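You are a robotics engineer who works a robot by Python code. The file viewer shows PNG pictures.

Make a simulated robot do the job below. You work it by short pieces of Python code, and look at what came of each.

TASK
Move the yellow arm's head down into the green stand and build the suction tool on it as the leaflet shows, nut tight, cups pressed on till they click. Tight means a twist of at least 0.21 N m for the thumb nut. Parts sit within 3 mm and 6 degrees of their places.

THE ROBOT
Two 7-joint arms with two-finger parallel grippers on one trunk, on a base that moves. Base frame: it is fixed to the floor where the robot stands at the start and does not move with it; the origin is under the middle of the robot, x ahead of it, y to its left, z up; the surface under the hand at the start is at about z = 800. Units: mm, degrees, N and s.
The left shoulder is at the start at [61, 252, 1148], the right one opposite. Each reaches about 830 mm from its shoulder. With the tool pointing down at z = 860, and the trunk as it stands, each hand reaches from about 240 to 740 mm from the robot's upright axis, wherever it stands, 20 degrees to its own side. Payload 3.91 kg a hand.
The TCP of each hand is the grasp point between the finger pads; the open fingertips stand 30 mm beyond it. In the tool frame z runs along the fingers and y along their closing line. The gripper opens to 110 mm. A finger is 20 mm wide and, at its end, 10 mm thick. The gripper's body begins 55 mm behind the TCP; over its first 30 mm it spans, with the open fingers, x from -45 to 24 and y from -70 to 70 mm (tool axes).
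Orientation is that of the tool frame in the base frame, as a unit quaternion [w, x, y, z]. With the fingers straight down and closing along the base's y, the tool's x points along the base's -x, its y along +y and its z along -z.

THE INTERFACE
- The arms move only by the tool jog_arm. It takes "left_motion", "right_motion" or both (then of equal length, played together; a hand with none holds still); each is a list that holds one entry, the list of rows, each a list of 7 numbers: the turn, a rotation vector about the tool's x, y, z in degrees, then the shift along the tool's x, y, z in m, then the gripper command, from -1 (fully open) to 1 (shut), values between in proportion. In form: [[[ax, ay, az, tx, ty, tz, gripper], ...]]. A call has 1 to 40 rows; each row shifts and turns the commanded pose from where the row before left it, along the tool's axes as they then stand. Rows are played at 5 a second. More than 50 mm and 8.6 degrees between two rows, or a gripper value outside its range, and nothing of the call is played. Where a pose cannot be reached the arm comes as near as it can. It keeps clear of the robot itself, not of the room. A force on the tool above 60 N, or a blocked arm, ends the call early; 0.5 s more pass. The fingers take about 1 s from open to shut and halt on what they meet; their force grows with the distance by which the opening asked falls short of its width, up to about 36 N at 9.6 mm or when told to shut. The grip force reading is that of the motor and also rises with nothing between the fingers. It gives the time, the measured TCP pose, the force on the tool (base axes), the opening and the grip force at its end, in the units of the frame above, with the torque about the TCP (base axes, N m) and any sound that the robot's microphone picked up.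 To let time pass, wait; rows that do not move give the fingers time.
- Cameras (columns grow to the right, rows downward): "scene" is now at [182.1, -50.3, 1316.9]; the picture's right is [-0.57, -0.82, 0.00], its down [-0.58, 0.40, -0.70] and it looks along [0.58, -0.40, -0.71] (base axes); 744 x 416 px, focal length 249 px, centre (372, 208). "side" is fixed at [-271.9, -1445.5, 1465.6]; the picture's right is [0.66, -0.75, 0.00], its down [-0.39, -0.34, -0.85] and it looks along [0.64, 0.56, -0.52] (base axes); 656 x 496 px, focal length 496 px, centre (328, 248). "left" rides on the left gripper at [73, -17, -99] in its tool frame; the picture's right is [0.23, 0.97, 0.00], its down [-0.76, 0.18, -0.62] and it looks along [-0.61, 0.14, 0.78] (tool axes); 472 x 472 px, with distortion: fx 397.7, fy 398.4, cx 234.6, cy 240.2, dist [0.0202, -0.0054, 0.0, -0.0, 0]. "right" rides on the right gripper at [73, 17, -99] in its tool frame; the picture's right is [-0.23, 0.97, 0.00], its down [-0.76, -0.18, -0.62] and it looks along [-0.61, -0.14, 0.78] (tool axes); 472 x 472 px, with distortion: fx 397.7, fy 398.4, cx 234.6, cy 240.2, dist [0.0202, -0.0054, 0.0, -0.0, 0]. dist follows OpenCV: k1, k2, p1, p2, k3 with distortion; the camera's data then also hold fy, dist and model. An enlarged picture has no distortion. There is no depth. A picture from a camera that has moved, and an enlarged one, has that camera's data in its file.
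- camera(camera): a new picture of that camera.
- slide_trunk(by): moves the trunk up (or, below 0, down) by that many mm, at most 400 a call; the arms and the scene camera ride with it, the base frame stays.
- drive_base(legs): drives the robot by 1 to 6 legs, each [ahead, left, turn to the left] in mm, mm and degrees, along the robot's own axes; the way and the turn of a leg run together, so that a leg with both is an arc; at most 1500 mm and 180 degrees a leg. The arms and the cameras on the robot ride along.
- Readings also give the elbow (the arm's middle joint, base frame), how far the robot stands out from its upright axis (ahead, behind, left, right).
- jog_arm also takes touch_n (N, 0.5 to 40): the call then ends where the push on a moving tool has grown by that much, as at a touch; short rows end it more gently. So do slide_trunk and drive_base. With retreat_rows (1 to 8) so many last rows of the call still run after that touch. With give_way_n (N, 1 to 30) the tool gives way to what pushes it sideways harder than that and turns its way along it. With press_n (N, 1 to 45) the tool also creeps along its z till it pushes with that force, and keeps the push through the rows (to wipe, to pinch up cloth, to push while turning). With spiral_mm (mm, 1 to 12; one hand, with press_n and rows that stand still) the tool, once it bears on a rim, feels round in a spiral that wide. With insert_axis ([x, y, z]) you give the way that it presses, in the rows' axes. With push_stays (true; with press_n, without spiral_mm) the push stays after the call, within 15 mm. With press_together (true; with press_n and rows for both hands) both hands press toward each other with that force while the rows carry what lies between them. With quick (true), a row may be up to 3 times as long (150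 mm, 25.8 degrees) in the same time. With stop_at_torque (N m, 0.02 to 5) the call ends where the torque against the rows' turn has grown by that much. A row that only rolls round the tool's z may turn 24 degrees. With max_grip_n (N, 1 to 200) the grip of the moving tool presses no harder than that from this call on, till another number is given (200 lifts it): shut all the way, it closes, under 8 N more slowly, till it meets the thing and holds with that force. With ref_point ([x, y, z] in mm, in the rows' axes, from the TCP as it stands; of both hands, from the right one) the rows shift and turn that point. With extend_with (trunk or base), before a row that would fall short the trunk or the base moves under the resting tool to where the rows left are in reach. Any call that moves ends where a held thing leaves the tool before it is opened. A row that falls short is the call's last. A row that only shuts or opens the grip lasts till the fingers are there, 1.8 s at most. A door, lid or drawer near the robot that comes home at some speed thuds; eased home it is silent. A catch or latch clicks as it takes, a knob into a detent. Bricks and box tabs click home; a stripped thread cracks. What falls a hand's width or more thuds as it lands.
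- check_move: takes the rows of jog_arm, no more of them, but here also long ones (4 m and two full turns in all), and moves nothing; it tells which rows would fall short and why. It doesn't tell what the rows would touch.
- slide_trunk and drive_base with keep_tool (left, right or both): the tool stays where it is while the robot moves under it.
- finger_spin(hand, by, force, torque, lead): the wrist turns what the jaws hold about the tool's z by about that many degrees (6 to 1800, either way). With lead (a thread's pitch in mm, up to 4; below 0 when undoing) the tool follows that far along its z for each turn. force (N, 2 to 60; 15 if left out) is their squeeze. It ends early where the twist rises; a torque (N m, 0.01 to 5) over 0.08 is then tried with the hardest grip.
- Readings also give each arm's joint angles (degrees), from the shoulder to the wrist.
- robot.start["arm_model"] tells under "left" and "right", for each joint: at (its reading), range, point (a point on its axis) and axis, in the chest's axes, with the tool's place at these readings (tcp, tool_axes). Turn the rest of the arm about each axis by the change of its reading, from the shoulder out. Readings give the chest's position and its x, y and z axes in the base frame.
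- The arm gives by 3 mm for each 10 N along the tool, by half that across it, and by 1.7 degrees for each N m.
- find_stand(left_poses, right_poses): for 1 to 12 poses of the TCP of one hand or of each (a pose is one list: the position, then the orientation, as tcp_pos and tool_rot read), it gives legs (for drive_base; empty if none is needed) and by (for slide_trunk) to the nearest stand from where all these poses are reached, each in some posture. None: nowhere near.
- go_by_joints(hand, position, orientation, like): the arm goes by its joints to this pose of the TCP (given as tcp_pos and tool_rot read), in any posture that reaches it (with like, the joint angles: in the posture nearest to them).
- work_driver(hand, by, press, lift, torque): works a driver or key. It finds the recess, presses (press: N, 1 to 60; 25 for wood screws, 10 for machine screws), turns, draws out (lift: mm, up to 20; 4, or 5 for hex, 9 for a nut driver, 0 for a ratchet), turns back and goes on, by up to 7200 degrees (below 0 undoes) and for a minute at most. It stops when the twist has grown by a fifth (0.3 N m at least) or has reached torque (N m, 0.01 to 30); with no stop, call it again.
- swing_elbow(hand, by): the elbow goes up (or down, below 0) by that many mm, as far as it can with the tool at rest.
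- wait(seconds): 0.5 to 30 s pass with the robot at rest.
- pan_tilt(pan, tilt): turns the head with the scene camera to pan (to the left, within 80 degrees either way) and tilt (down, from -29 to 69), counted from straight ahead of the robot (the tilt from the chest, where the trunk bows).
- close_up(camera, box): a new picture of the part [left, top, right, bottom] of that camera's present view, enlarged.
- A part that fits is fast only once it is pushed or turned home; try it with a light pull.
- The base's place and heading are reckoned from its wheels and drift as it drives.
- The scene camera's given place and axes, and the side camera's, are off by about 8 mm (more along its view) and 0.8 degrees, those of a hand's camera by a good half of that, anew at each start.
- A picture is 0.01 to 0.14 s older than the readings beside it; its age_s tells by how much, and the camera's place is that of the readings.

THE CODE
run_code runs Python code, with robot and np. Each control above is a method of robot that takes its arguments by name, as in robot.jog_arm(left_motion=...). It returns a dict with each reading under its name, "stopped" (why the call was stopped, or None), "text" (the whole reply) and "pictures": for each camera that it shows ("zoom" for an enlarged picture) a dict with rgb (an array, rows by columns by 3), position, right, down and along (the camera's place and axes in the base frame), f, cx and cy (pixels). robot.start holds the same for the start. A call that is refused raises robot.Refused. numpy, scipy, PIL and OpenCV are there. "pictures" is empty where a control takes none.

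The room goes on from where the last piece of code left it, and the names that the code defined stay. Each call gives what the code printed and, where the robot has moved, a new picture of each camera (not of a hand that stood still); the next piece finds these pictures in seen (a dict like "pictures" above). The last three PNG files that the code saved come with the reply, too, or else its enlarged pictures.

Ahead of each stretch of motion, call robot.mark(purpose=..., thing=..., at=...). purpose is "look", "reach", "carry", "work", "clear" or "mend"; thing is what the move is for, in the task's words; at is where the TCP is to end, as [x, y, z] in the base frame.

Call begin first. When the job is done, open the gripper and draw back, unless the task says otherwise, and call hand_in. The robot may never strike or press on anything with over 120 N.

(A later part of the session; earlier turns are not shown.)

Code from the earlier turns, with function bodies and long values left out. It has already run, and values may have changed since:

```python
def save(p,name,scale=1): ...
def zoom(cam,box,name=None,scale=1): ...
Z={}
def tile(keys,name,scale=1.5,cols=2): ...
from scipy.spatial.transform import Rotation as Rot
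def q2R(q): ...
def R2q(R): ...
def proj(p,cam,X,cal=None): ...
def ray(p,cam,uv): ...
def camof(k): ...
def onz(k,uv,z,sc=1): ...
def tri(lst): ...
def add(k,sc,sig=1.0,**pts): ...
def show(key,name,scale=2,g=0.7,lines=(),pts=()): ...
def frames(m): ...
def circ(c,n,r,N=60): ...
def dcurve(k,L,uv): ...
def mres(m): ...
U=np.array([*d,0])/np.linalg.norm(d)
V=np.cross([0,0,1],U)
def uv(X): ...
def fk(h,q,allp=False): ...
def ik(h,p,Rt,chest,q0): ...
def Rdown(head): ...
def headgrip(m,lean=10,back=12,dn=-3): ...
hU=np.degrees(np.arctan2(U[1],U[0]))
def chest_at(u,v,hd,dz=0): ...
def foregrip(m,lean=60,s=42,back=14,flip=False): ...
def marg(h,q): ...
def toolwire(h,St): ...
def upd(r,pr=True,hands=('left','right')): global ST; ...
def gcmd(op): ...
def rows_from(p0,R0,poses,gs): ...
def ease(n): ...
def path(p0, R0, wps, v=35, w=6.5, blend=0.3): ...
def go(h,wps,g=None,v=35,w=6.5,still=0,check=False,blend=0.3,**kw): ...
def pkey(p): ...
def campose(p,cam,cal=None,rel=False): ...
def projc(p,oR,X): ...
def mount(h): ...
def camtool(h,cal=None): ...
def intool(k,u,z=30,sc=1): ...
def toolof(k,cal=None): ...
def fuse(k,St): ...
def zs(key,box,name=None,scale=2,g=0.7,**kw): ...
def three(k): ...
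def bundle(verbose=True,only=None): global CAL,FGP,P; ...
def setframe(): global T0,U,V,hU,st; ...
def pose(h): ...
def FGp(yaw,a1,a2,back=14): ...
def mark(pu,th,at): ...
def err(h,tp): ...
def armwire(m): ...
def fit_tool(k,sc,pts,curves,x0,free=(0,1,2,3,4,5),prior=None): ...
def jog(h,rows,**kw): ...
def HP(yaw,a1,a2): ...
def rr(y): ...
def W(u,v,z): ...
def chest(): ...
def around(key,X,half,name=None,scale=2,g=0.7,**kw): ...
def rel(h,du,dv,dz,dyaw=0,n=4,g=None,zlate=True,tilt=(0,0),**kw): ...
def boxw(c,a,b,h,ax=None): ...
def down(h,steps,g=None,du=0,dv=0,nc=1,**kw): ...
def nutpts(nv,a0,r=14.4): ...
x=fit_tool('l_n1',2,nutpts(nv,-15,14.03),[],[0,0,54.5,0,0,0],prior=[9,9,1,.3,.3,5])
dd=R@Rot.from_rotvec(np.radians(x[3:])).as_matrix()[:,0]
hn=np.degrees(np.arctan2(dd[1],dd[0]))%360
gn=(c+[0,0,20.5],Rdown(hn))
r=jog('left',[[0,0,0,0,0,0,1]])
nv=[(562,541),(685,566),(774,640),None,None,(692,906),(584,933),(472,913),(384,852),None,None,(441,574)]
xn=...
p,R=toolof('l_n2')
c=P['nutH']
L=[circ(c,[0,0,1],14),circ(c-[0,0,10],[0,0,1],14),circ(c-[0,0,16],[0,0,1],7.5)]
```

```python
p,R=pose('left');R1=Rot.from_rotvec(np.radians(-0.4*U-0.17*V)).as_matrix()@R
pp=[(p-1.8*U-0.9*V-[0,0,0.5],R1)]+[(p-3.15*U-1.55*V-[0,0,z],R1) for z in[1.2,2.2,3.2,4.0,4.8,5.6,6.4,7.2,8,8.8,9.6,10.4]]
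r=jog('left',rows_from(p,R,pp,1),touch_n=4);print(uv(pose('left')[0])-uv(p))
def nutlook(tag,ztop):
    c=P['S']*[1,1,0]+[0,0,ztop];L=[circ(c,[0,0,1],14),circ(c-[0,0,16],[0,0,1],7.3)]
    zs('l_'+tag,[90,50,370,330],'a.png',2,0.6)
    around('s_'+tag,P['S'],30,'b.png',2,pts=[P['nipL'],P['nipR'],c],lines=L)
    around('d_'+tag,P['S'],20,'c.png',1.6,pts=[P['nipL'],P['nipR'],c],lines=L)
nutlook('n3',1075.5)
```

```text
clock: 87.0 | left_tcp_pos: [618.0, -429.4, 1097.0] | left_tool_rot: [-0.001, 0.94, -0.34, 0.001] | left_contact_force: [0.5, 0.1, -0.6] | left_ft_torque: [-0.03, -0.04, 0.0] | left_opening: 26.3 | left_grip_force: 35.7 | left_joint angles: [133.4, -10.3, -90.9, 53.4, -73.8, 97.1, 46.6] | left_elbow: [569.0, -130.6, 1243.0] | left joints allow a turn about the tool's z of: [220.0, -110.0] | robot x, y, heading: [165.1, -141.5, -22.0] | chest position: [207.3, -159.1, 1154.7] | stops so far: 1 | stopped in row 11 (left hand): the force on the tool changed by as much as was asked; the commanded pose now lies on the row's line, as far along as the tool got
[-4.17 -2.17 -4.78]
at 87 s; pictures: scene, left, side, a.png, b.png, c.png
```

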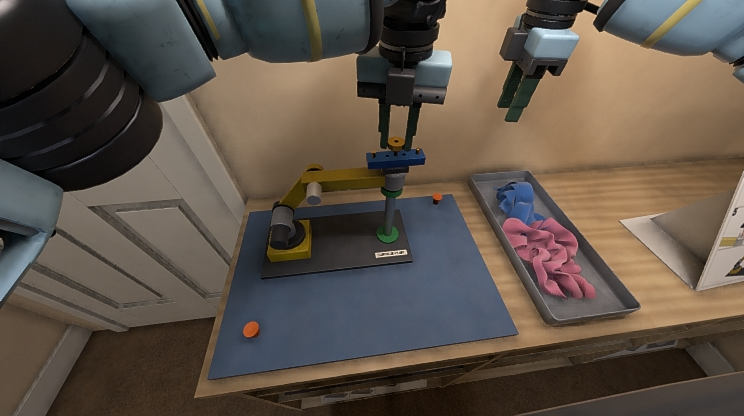

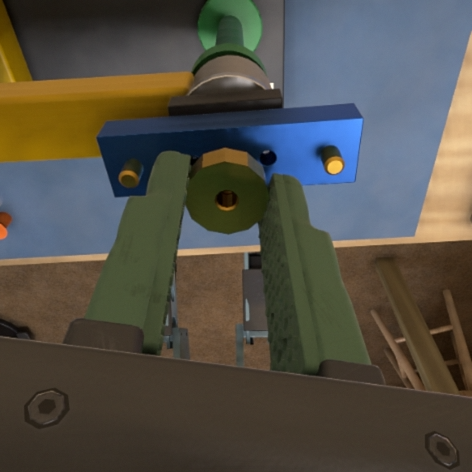

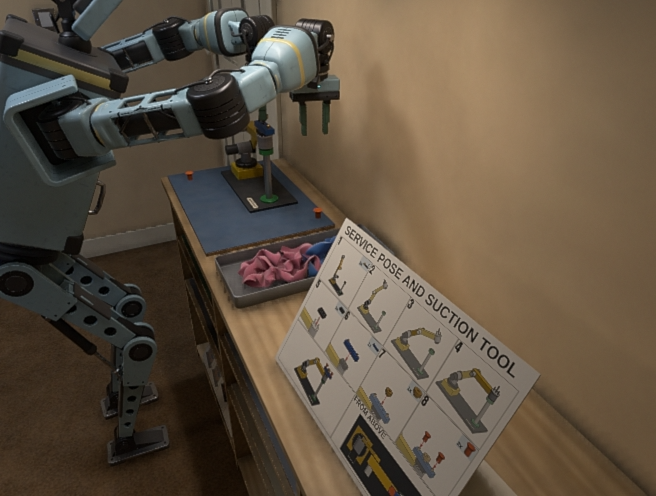

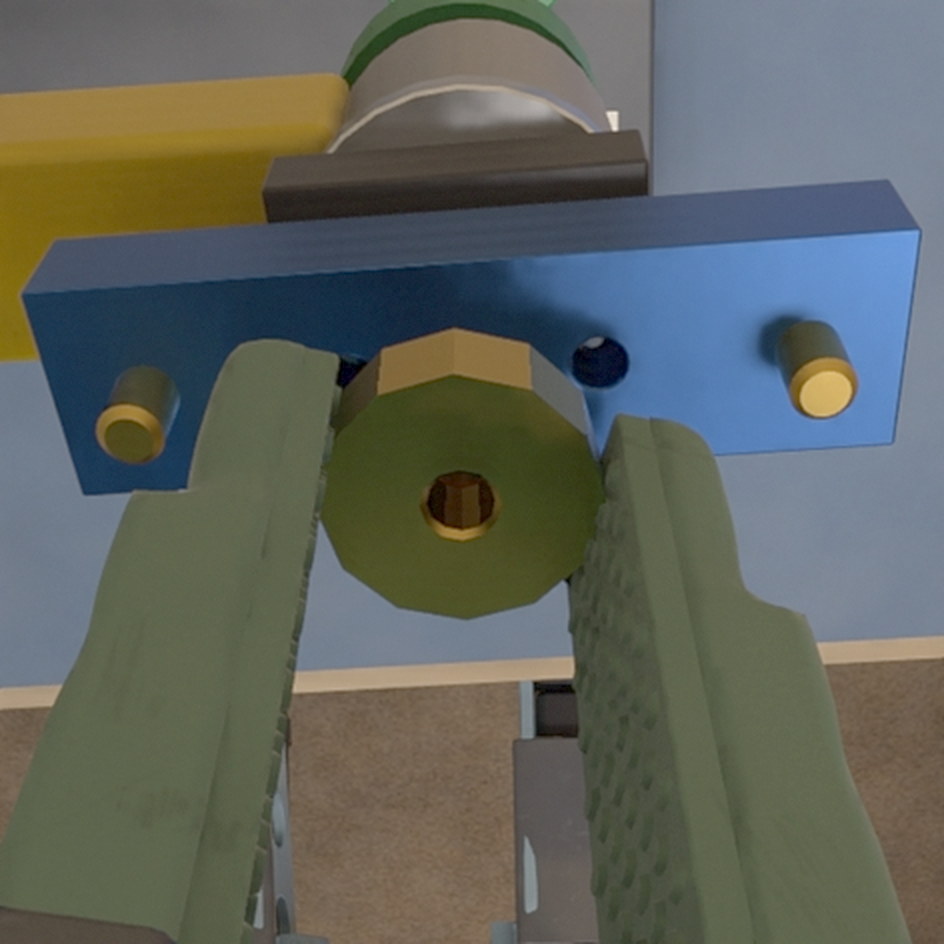

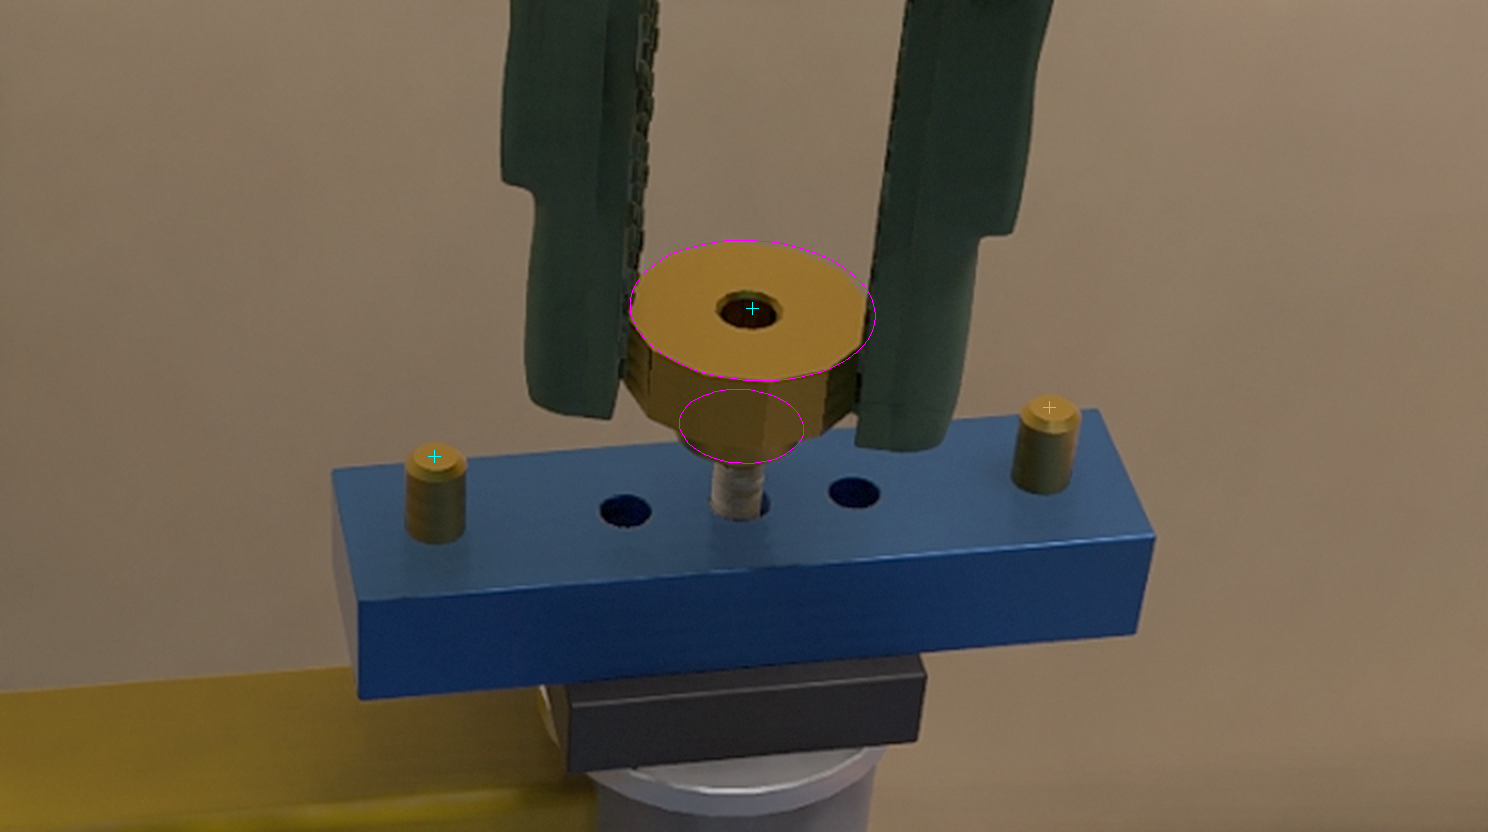

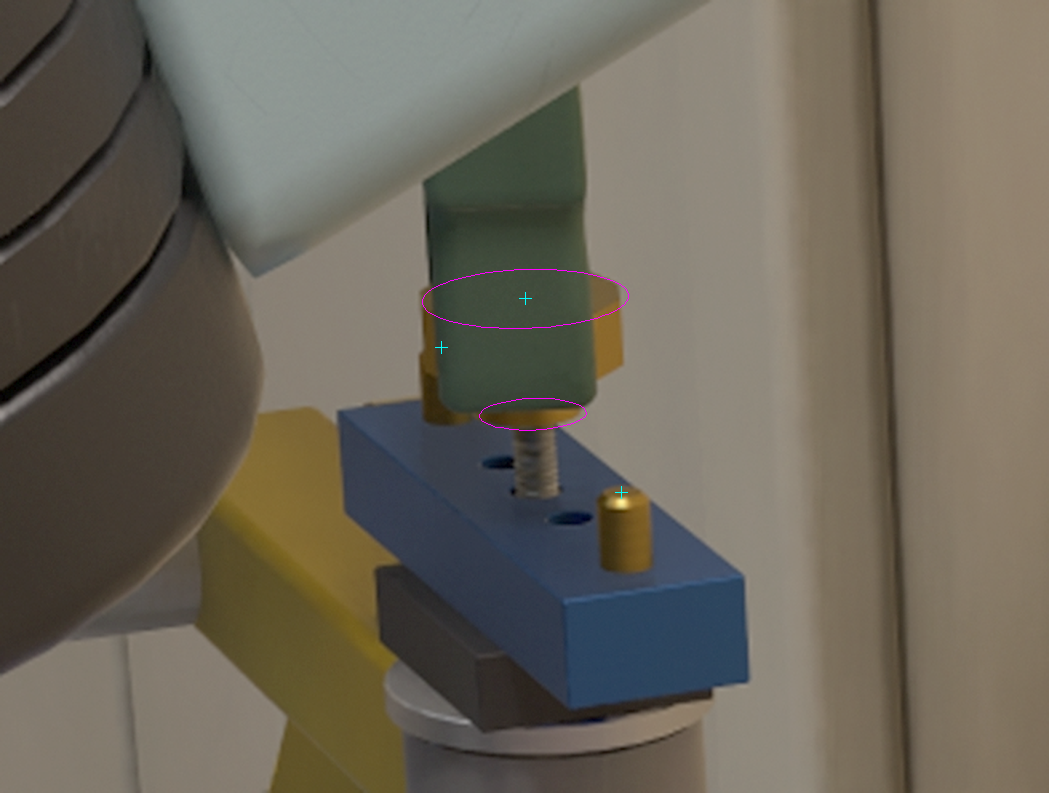

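```python
p0=pose('left')[0]
mark('work','the thumb nut',p0-[0,0,10.4])
try:
    r=jog('left',[[0,0,0,0,0,0,1]]+[[0,0,a,0,0,0,1] for a in[8,12]+[16]*11+[12,6]],press_n=4,ref_point=[0.7,0,0],stop_at_torque=0.15)
except robot.Refused as e:
    print('refused',e)
    r=jog('left',[[0,0,0,0,0,0,1]]+[[0,0,8.4,0,0,0,1]]*25,press_n=4,ref_point=[0.7,0,0],stop_at_torque=0.15)
print(uv(pose('left')[0])-uv(p0))
nutlook('n4',1075.0)
```

```text
clock: 90.6 | left_tcp_pos: [619.9, -432.0, 1089.7] | left_tool_rot: [0.001, 0.599, 0.801, -0.002] | left_contact_force: [3.1, -5.9, 4.7] | left_ft_torque: [-0.09, -0.21, 0.02] | left_opening: 26.3 | left_grip_force: 36.0 | left_joint angles: [127.7, -10.4, -81.8, 53.7, -84.1, 101.4, -166.2] | left_elbow: [575.1, -132.4, 1215.3] | left joints allow a turn about the tool's z of: [0.0, -340.0] | robot x, y, heading: [165.1, -141.5, -22.0] | chest position: [208.1, -159.7, 1154.4] | stops so far: 1
[ 2.1   2.35 -6.43]
at 91 s; pictures: scene, left, side, a.png, b.png, c.png
```

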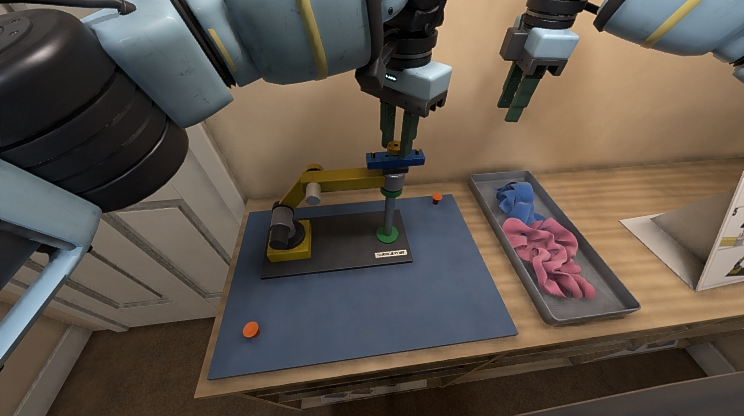

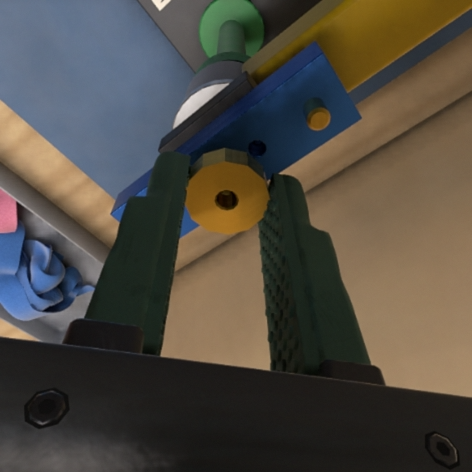

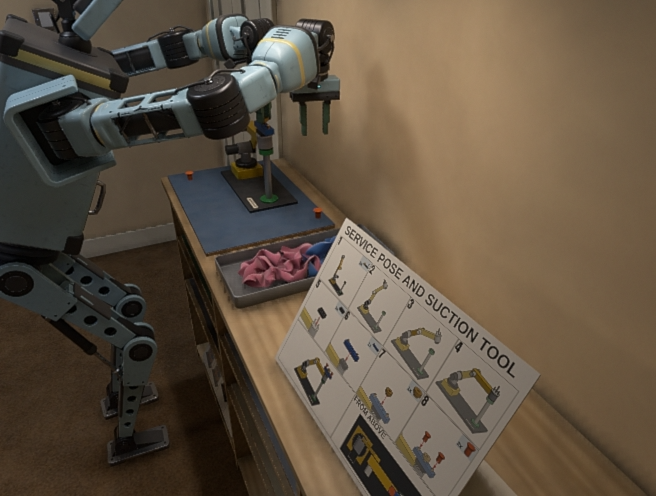

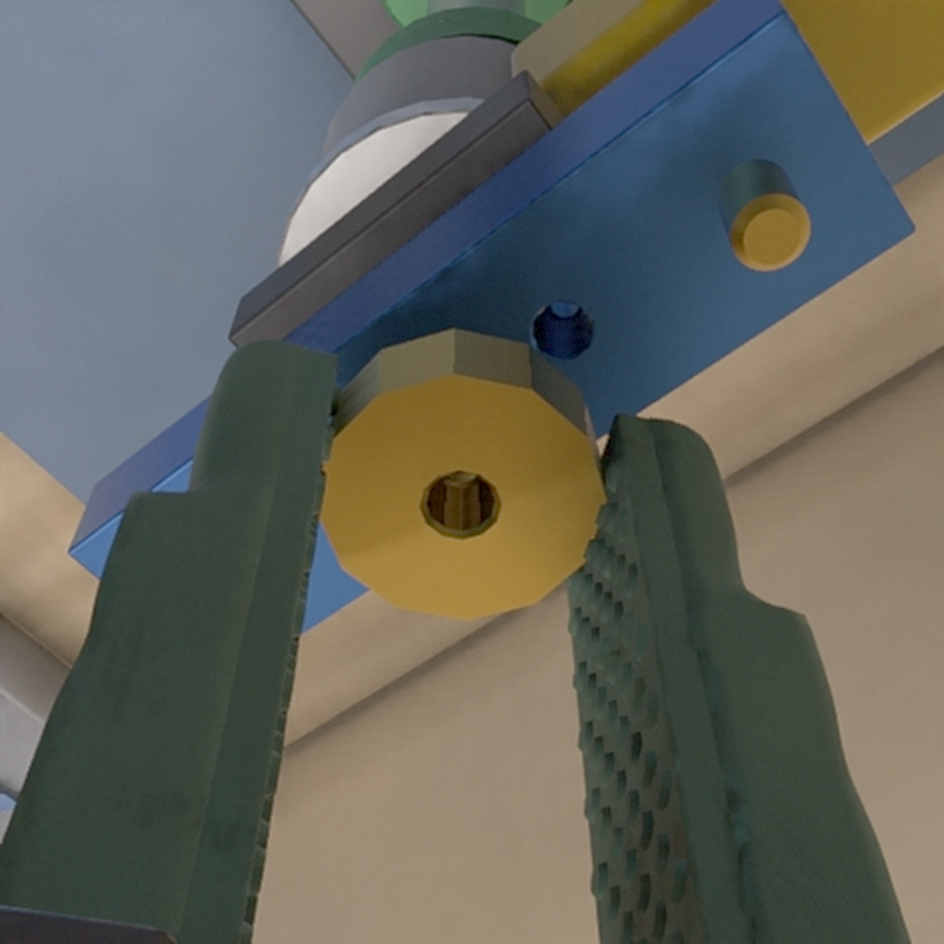

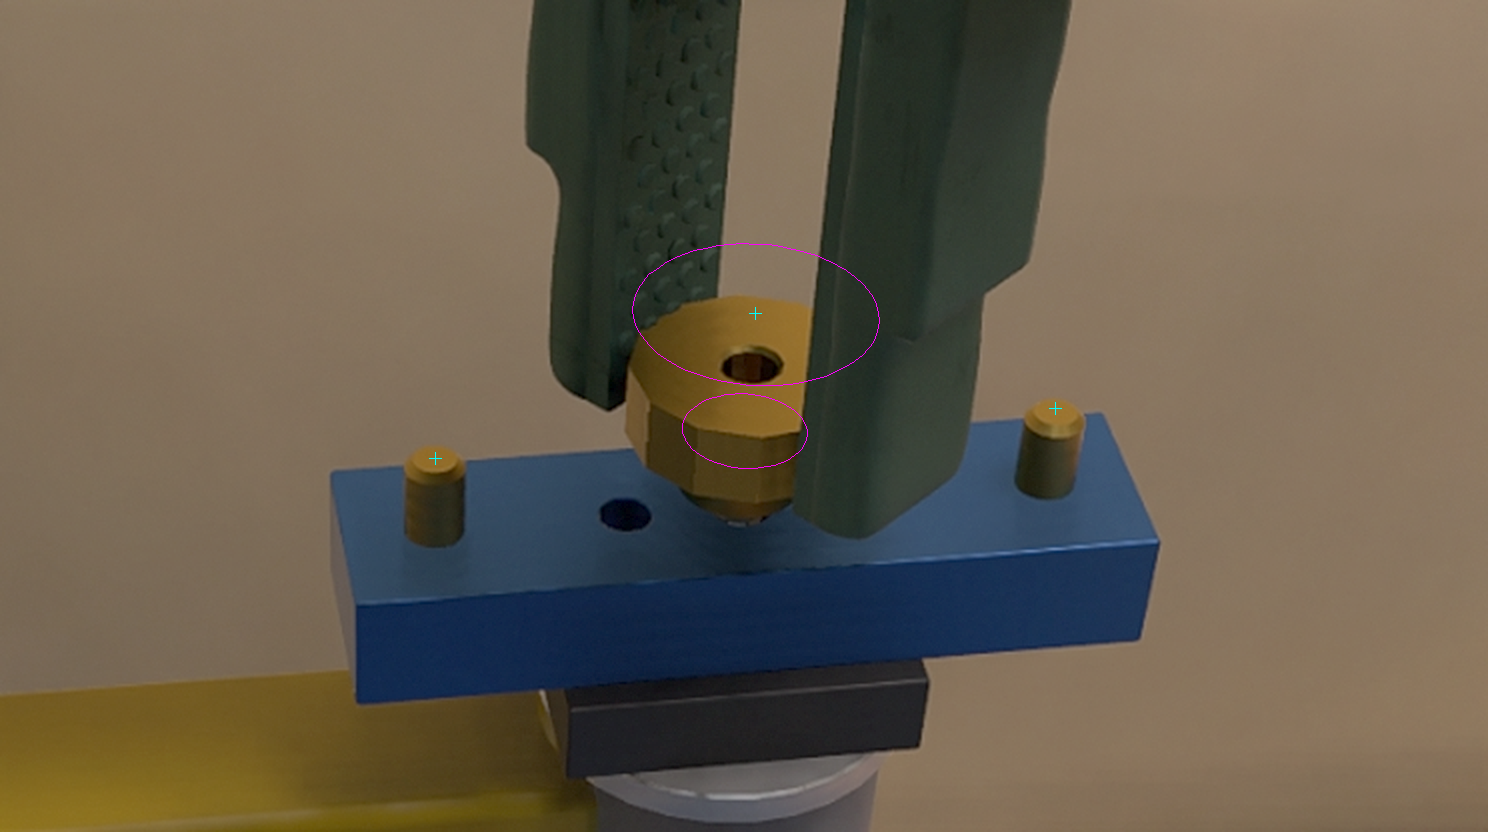

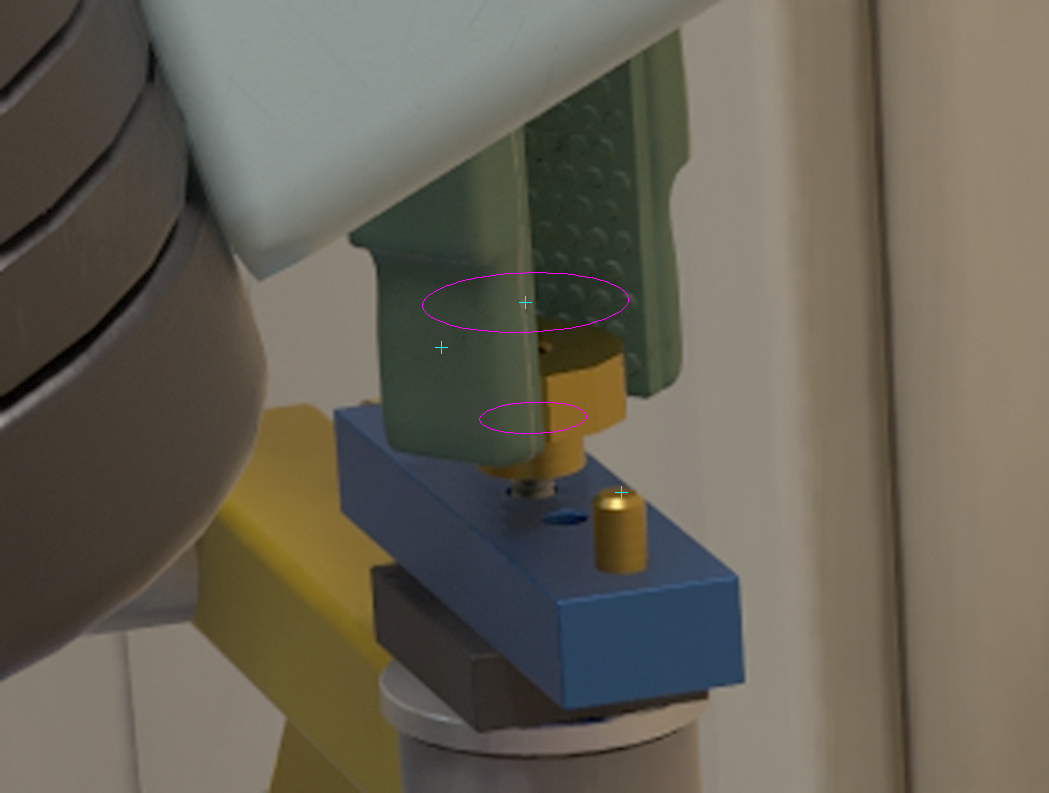

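```python
g=gcmd(36)
r=jog('left',[[0,0,0,0,0,-0.0012,g],[0,0,0,0,0,0,g]]+[[0,0,-a,0,0,0,g] for a in[12,22,23,23,23,23,23,21,10]])
print(uv(pose('left')[0]),uv(P['S']))
nutlook('n5',1068.6)
```

```text
clock: 93.1 | left_tcp_pos: [619.8, -431.0, 1090.0] | left_tool_rot: [-0.002, 0.8, -0.599, -0.003] | left_contact_force: [-0.2, 0.3, -0.5] | left_ft_torque: [-0.01, -0.01, -0.02] | left_opening: 35.9 | left_grip_force: 0.1 | left_joint angles: [130.3, -10.4, -86.8, 53.3, -78.8, 99.1, 13.1] | left_elbow: [573.2, -129.1, 1226.3] | left joints allow a turn about the tool's z of: [180.0, -160.0] | robot x, y, heading: [165.1, -141.5, -22.0] | chest position: [207.3, -160.8, 1154.6] | stops so far: 1
[ 217.46   -0.6  1090.02] [ 218.01   -1.15 1060.84]
at 93 s; pictures: scene, left, side, a.png, b.png, c.png
```

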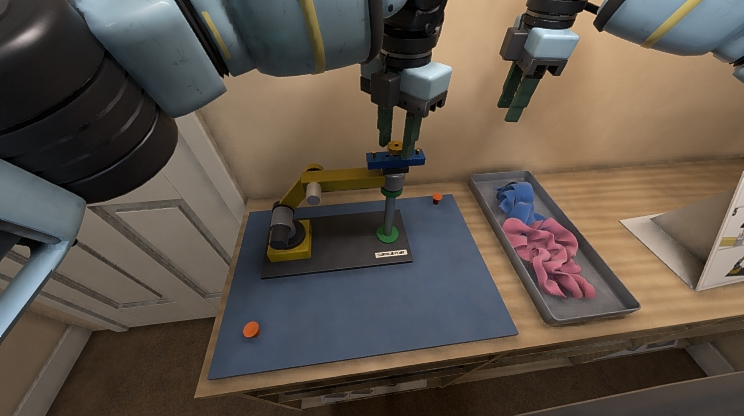

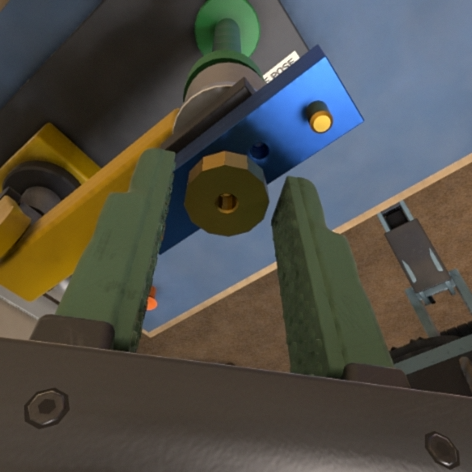

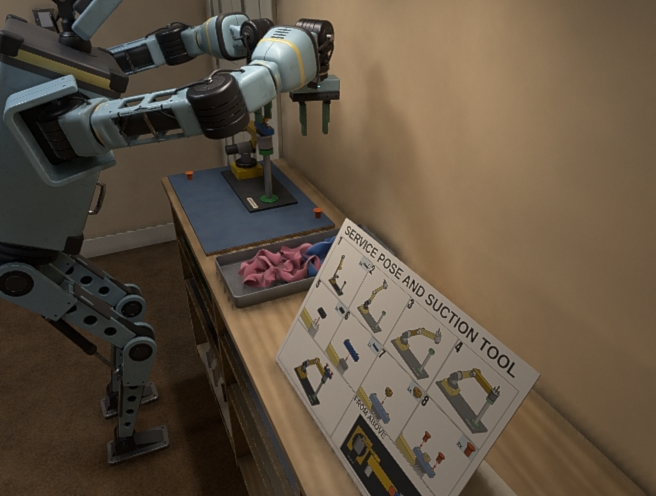

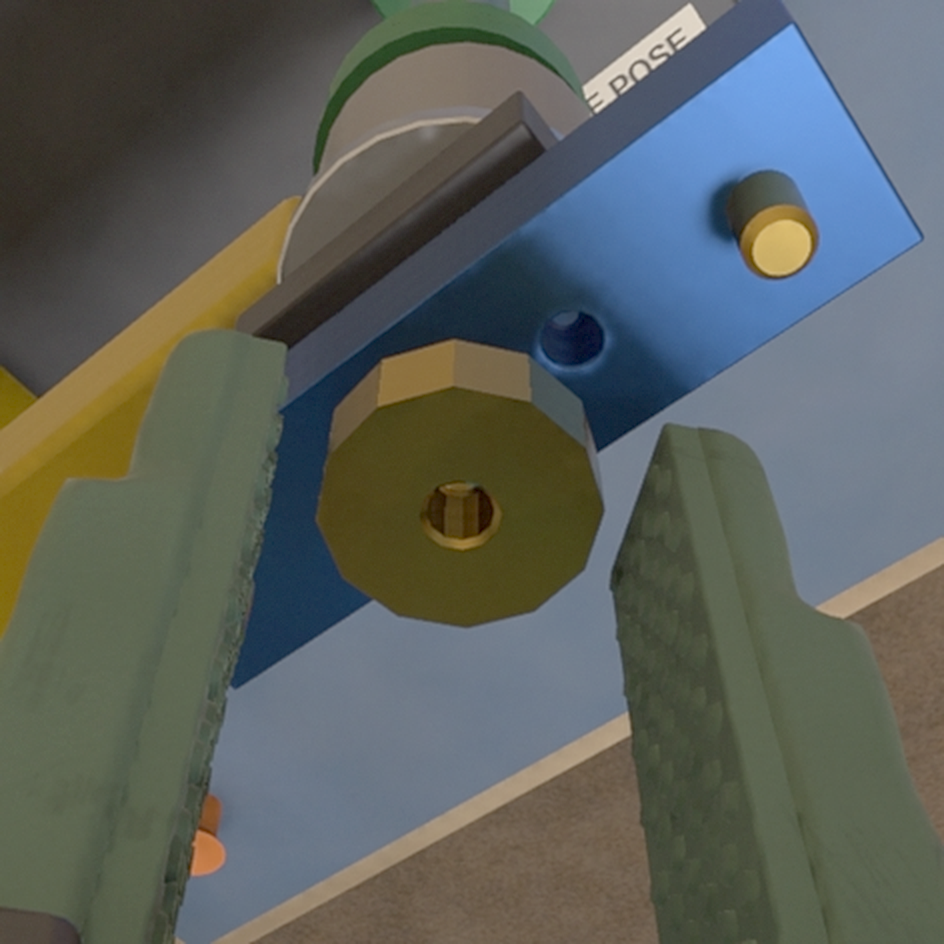

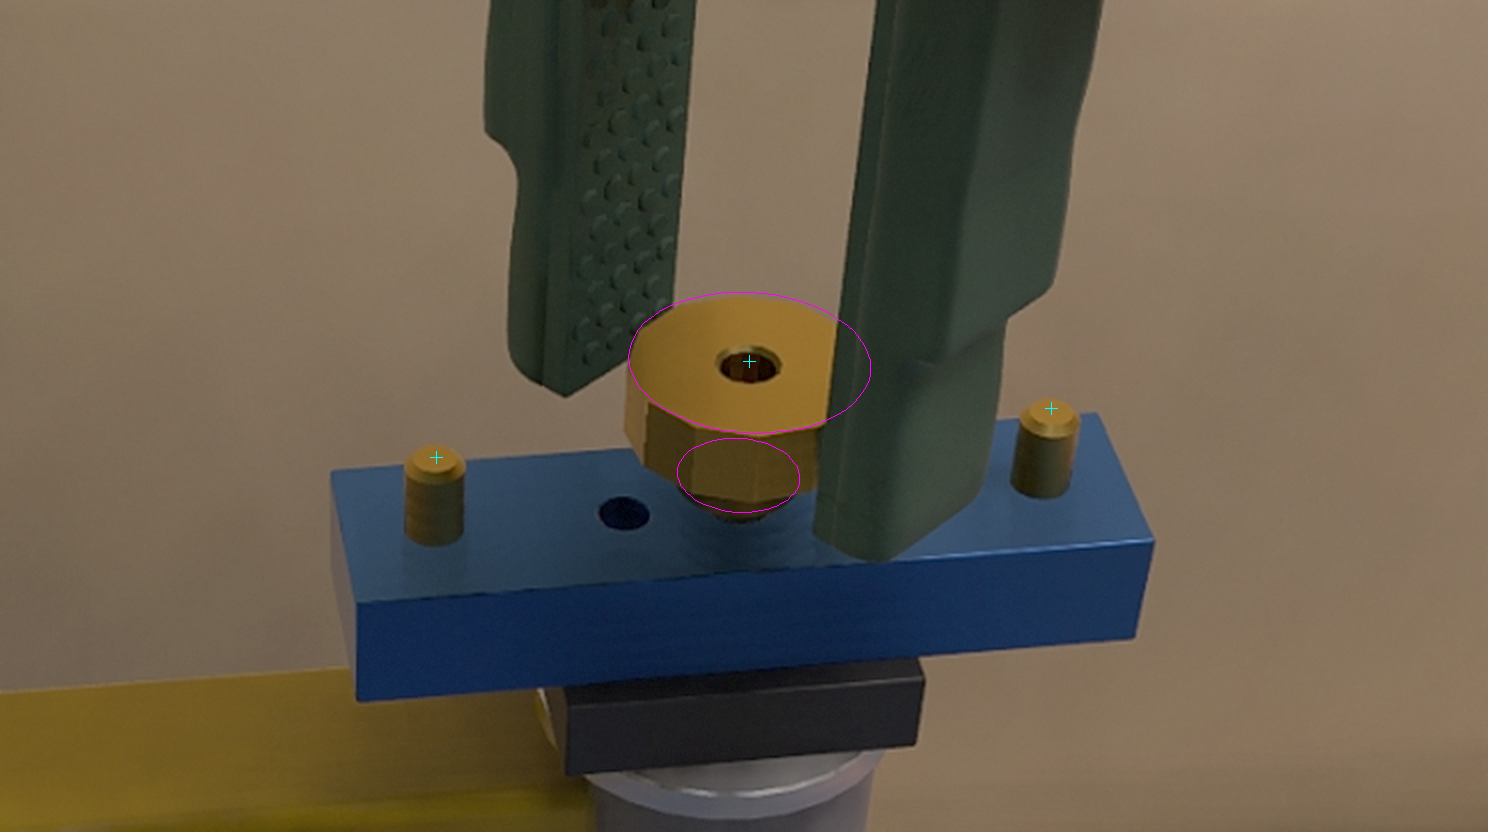

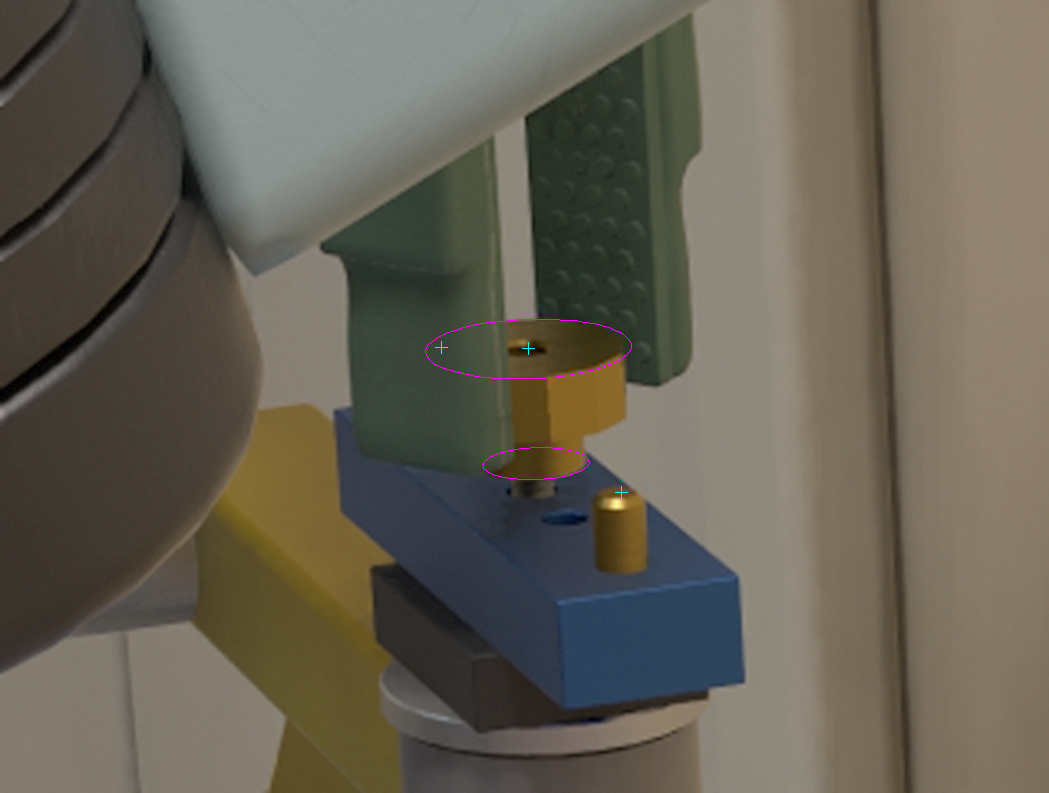

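```python
r=upd(robot.finger_spin(hand='left',by=1700,force=15,torque=0.32,lead=1.0),hands=('left',))
print(uv(pose('left')[0]))
nutlook('n6',1065.1)
```

```text
clock: 156.0 | left_tcp_pos: [618.9, -430.7, 1084.7] | left_tool_rot: [0.005, 0.921, -0.39, 0.001] | left_contact_force: [-0.5, 1.0, 0.5] | left_mean force: [0.36, -0.07, 0.28] | left_ft_torque: [0.0, 0.02, 0.0] | left_opening: 41.1 | left_grip_force: 0.1 | left_joint angles: [128.2, -9.7, -83.7, 54.9, -82.4, 99.7, 41.9] | left_elbow: [578.2, -125.5, 1217.9] | robot x, y, heading: [165.1, -141.5, -22.0] | chest position: [207.2, -161.0, 1154.6] | stops so far: 1 | fingers rolled: 1345.0 | strokes: 11 | stopped: the twist at the wrist rose to the torque asked for
[ 217.48   -1.67 1085.2 ]
at 156 s; pictures: scene, left, side, a.png, b.png, c.png
```

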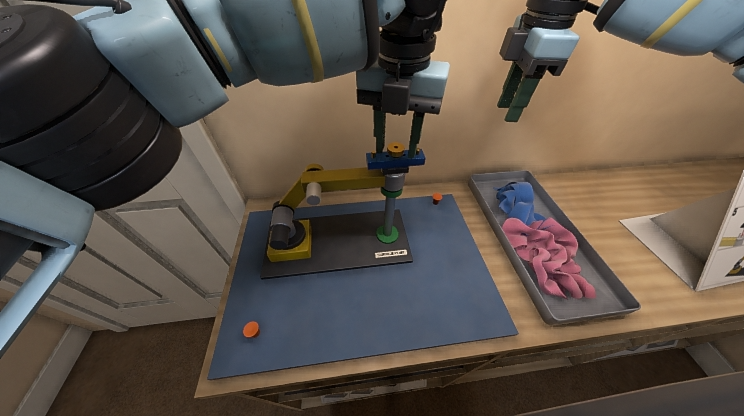

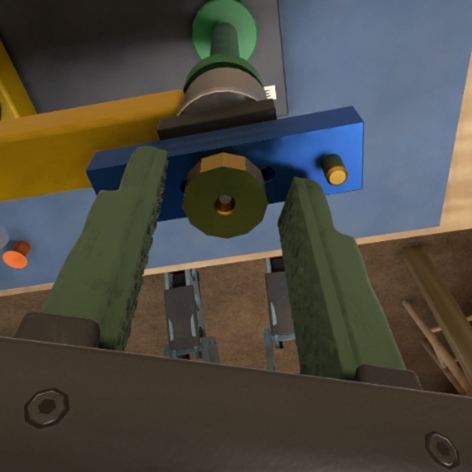

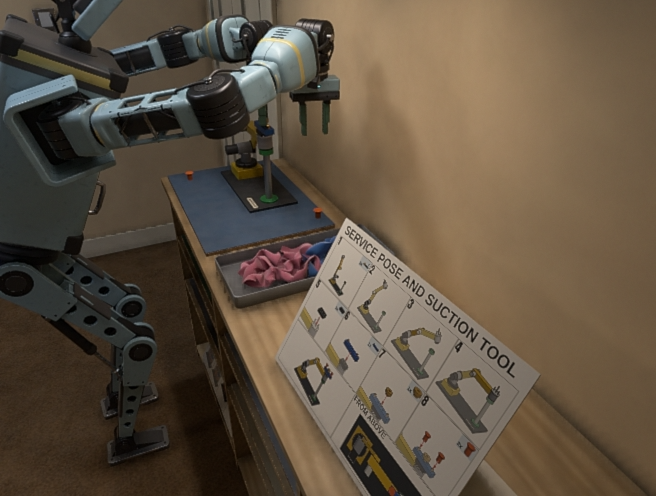

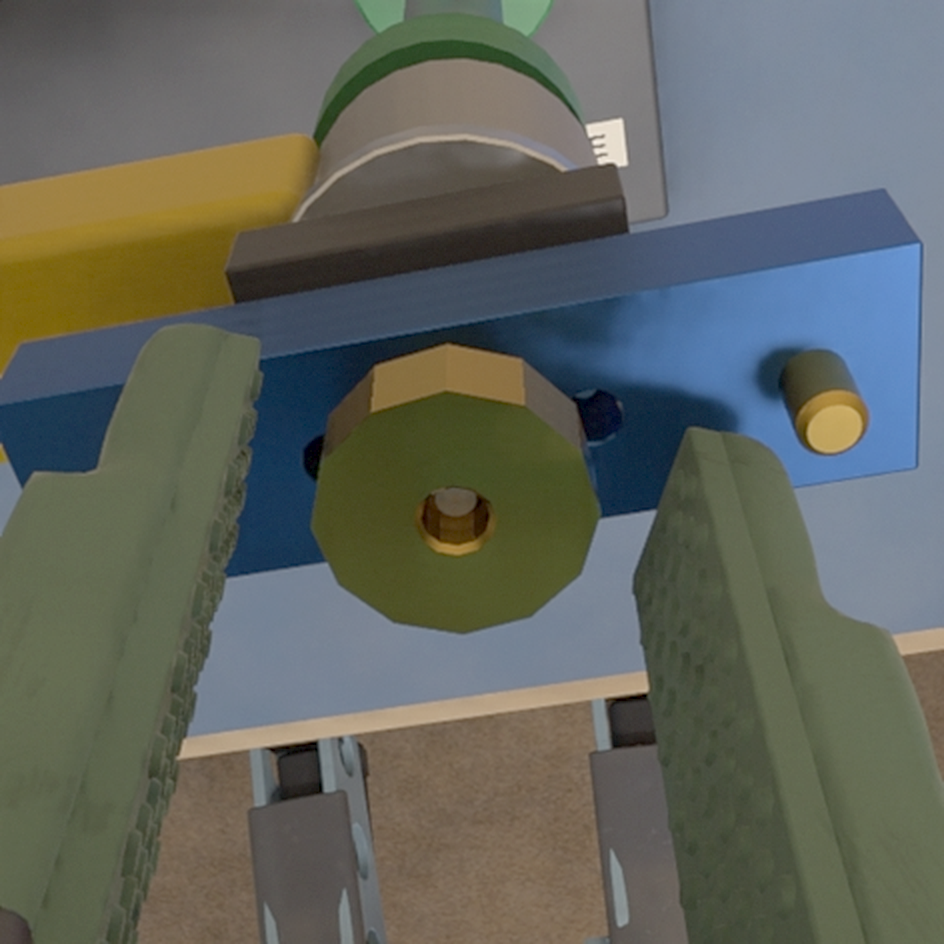

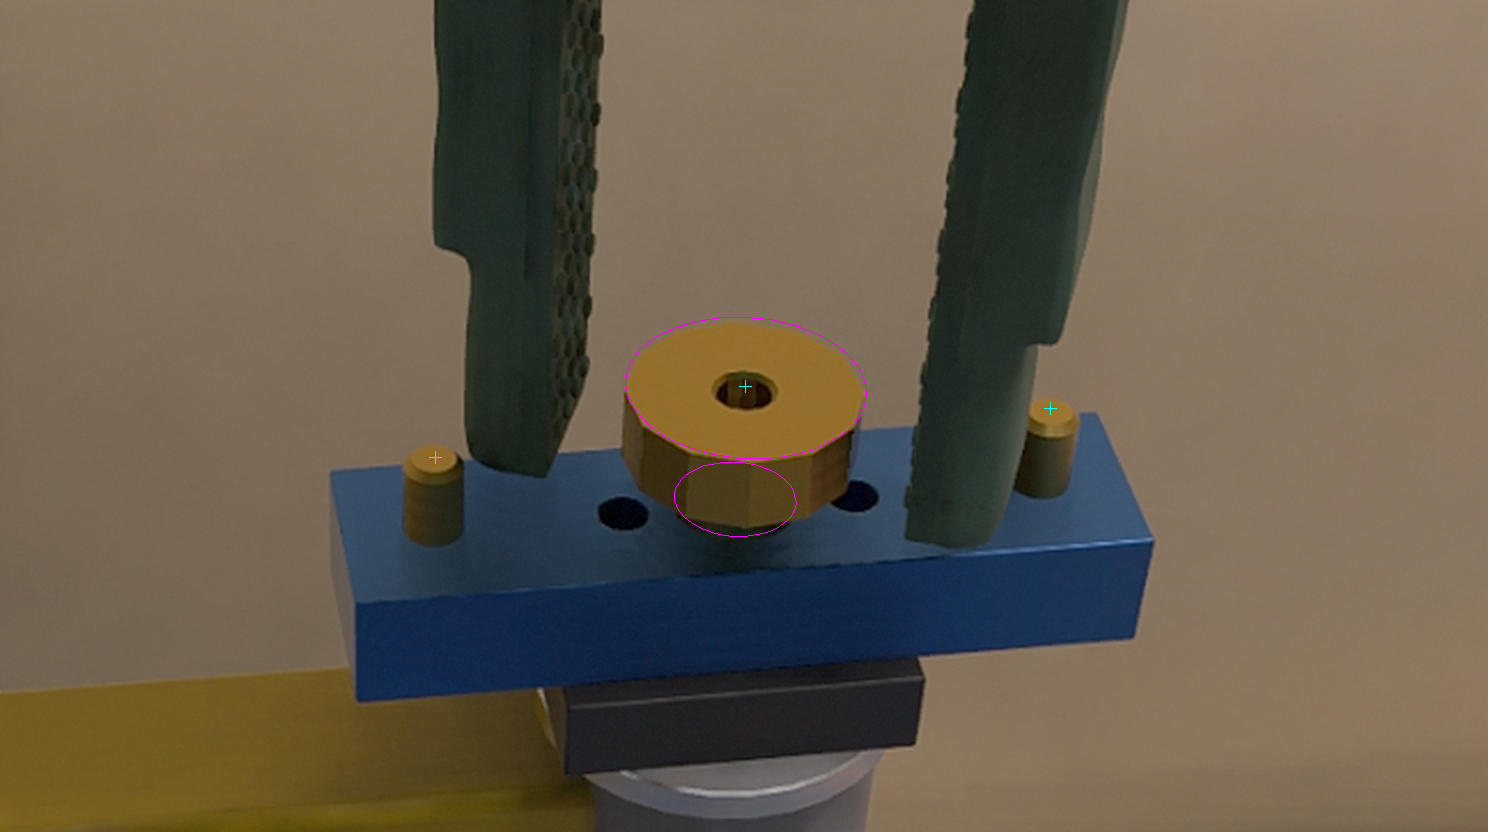

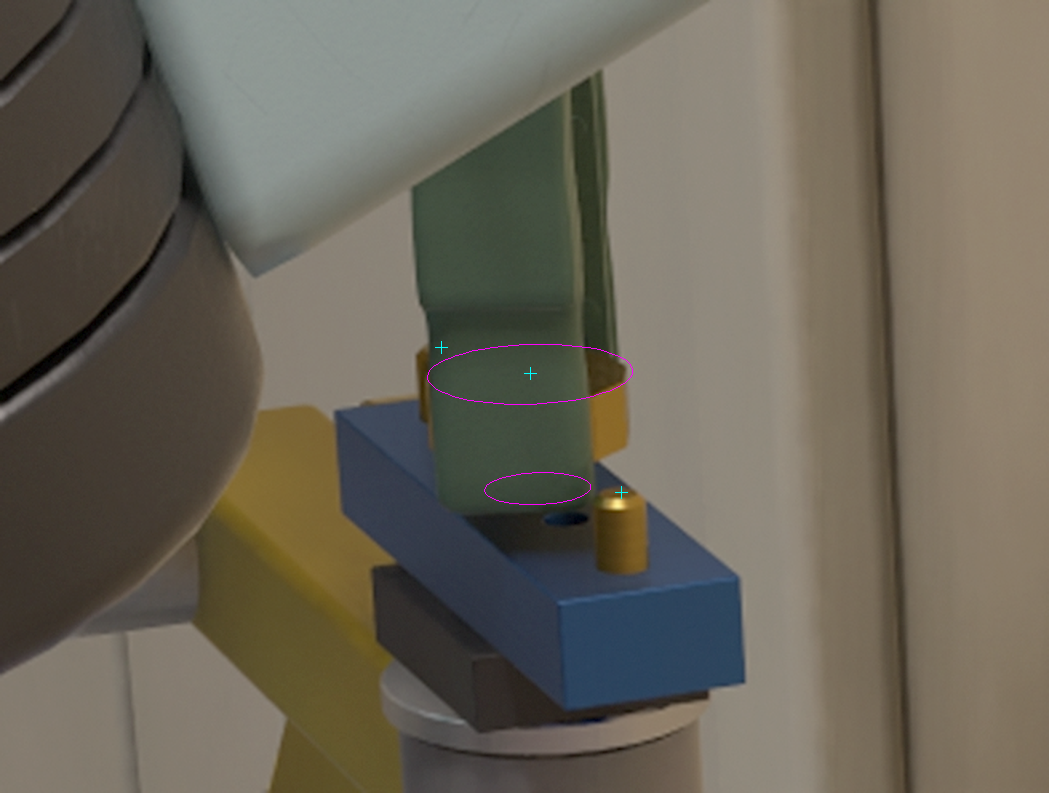

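```python
p,R=pose('left');RU=Rdown(hU)
gc=(P['cup1']+[0,0,20],RU);tp=(gc[0]+[0,0,32],RU)
wps=[(p+[0,0,38],R),(W(60,-140,1085),Rdown(275)),(tp[0]+[0,0,70],Rdown(250)),tp]
go('left',wps+[gc],v=28,check=True)
mark('reach','the left suction cup',gc[0])
go('left',wps,g=gcmd(40),v=28)
err('left',tp)
def cupwire(c,ax=np.array([0,0,1.])): return [circ(c,ax,11),circ(c-6*ax,ax,7),circ(c-24*ax,ax,7)]
around('l_c1',P['cup1'],75,'a.png',2,pts=[P['cup1']],lines=cupwire(P['cup1']));three('l_c1')
around('s_n7',P['S']-[0,0,15],36,'b.png',2,pts=[P['nipL'],P['nipR']])
around('d_n7',P['S']-[0,0,25],24,'c.png',1.6,pts=[P['nipL'],P['nipR']])
```

```text
19 every row is in reach
clock: 160.0 | left_tcp_pos: [561.4, -112.9, 886.2] | left_tool_rot: [-0.001, -0.553, 0.833, 0.001] | left_contact_force: [-0.6, -0.5, -0.3] | left_ft_torque: [-0.01, 0.01, 0.04] | left_opening: 41.1 | left_grip_force: 0.1 | left_joint angles: [104.6, 47.8, -92.0, 132.9, -102.7, 87.6, -5.5] | left_elbow: [624.9, 187.2, 1095.9] | left joints allow a turn about the tool's z of: [170.0, -180.0] | robot x, y, heading: [165.1, -141.5, -22.0] | chest position: [207.3, -161.0, 1154.6] | stops so far: 1
err UVZ [ 0.5  -0.09 -2.02] tool [0.5  0.09 2.02] rot tool [-0.13  0.01  0.32]
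l_c1 tcp [ 561.4 -112.9  886.2] cam-tcp [-0.08 -0.12 -0.77] fk-tcp [ 0.53 -1.93  0.7 ] fit-tcp [ 0.01 -0.05 -0.38]
at 160 s; pictures: scene, left, side, a.png, b.png, c.png
```

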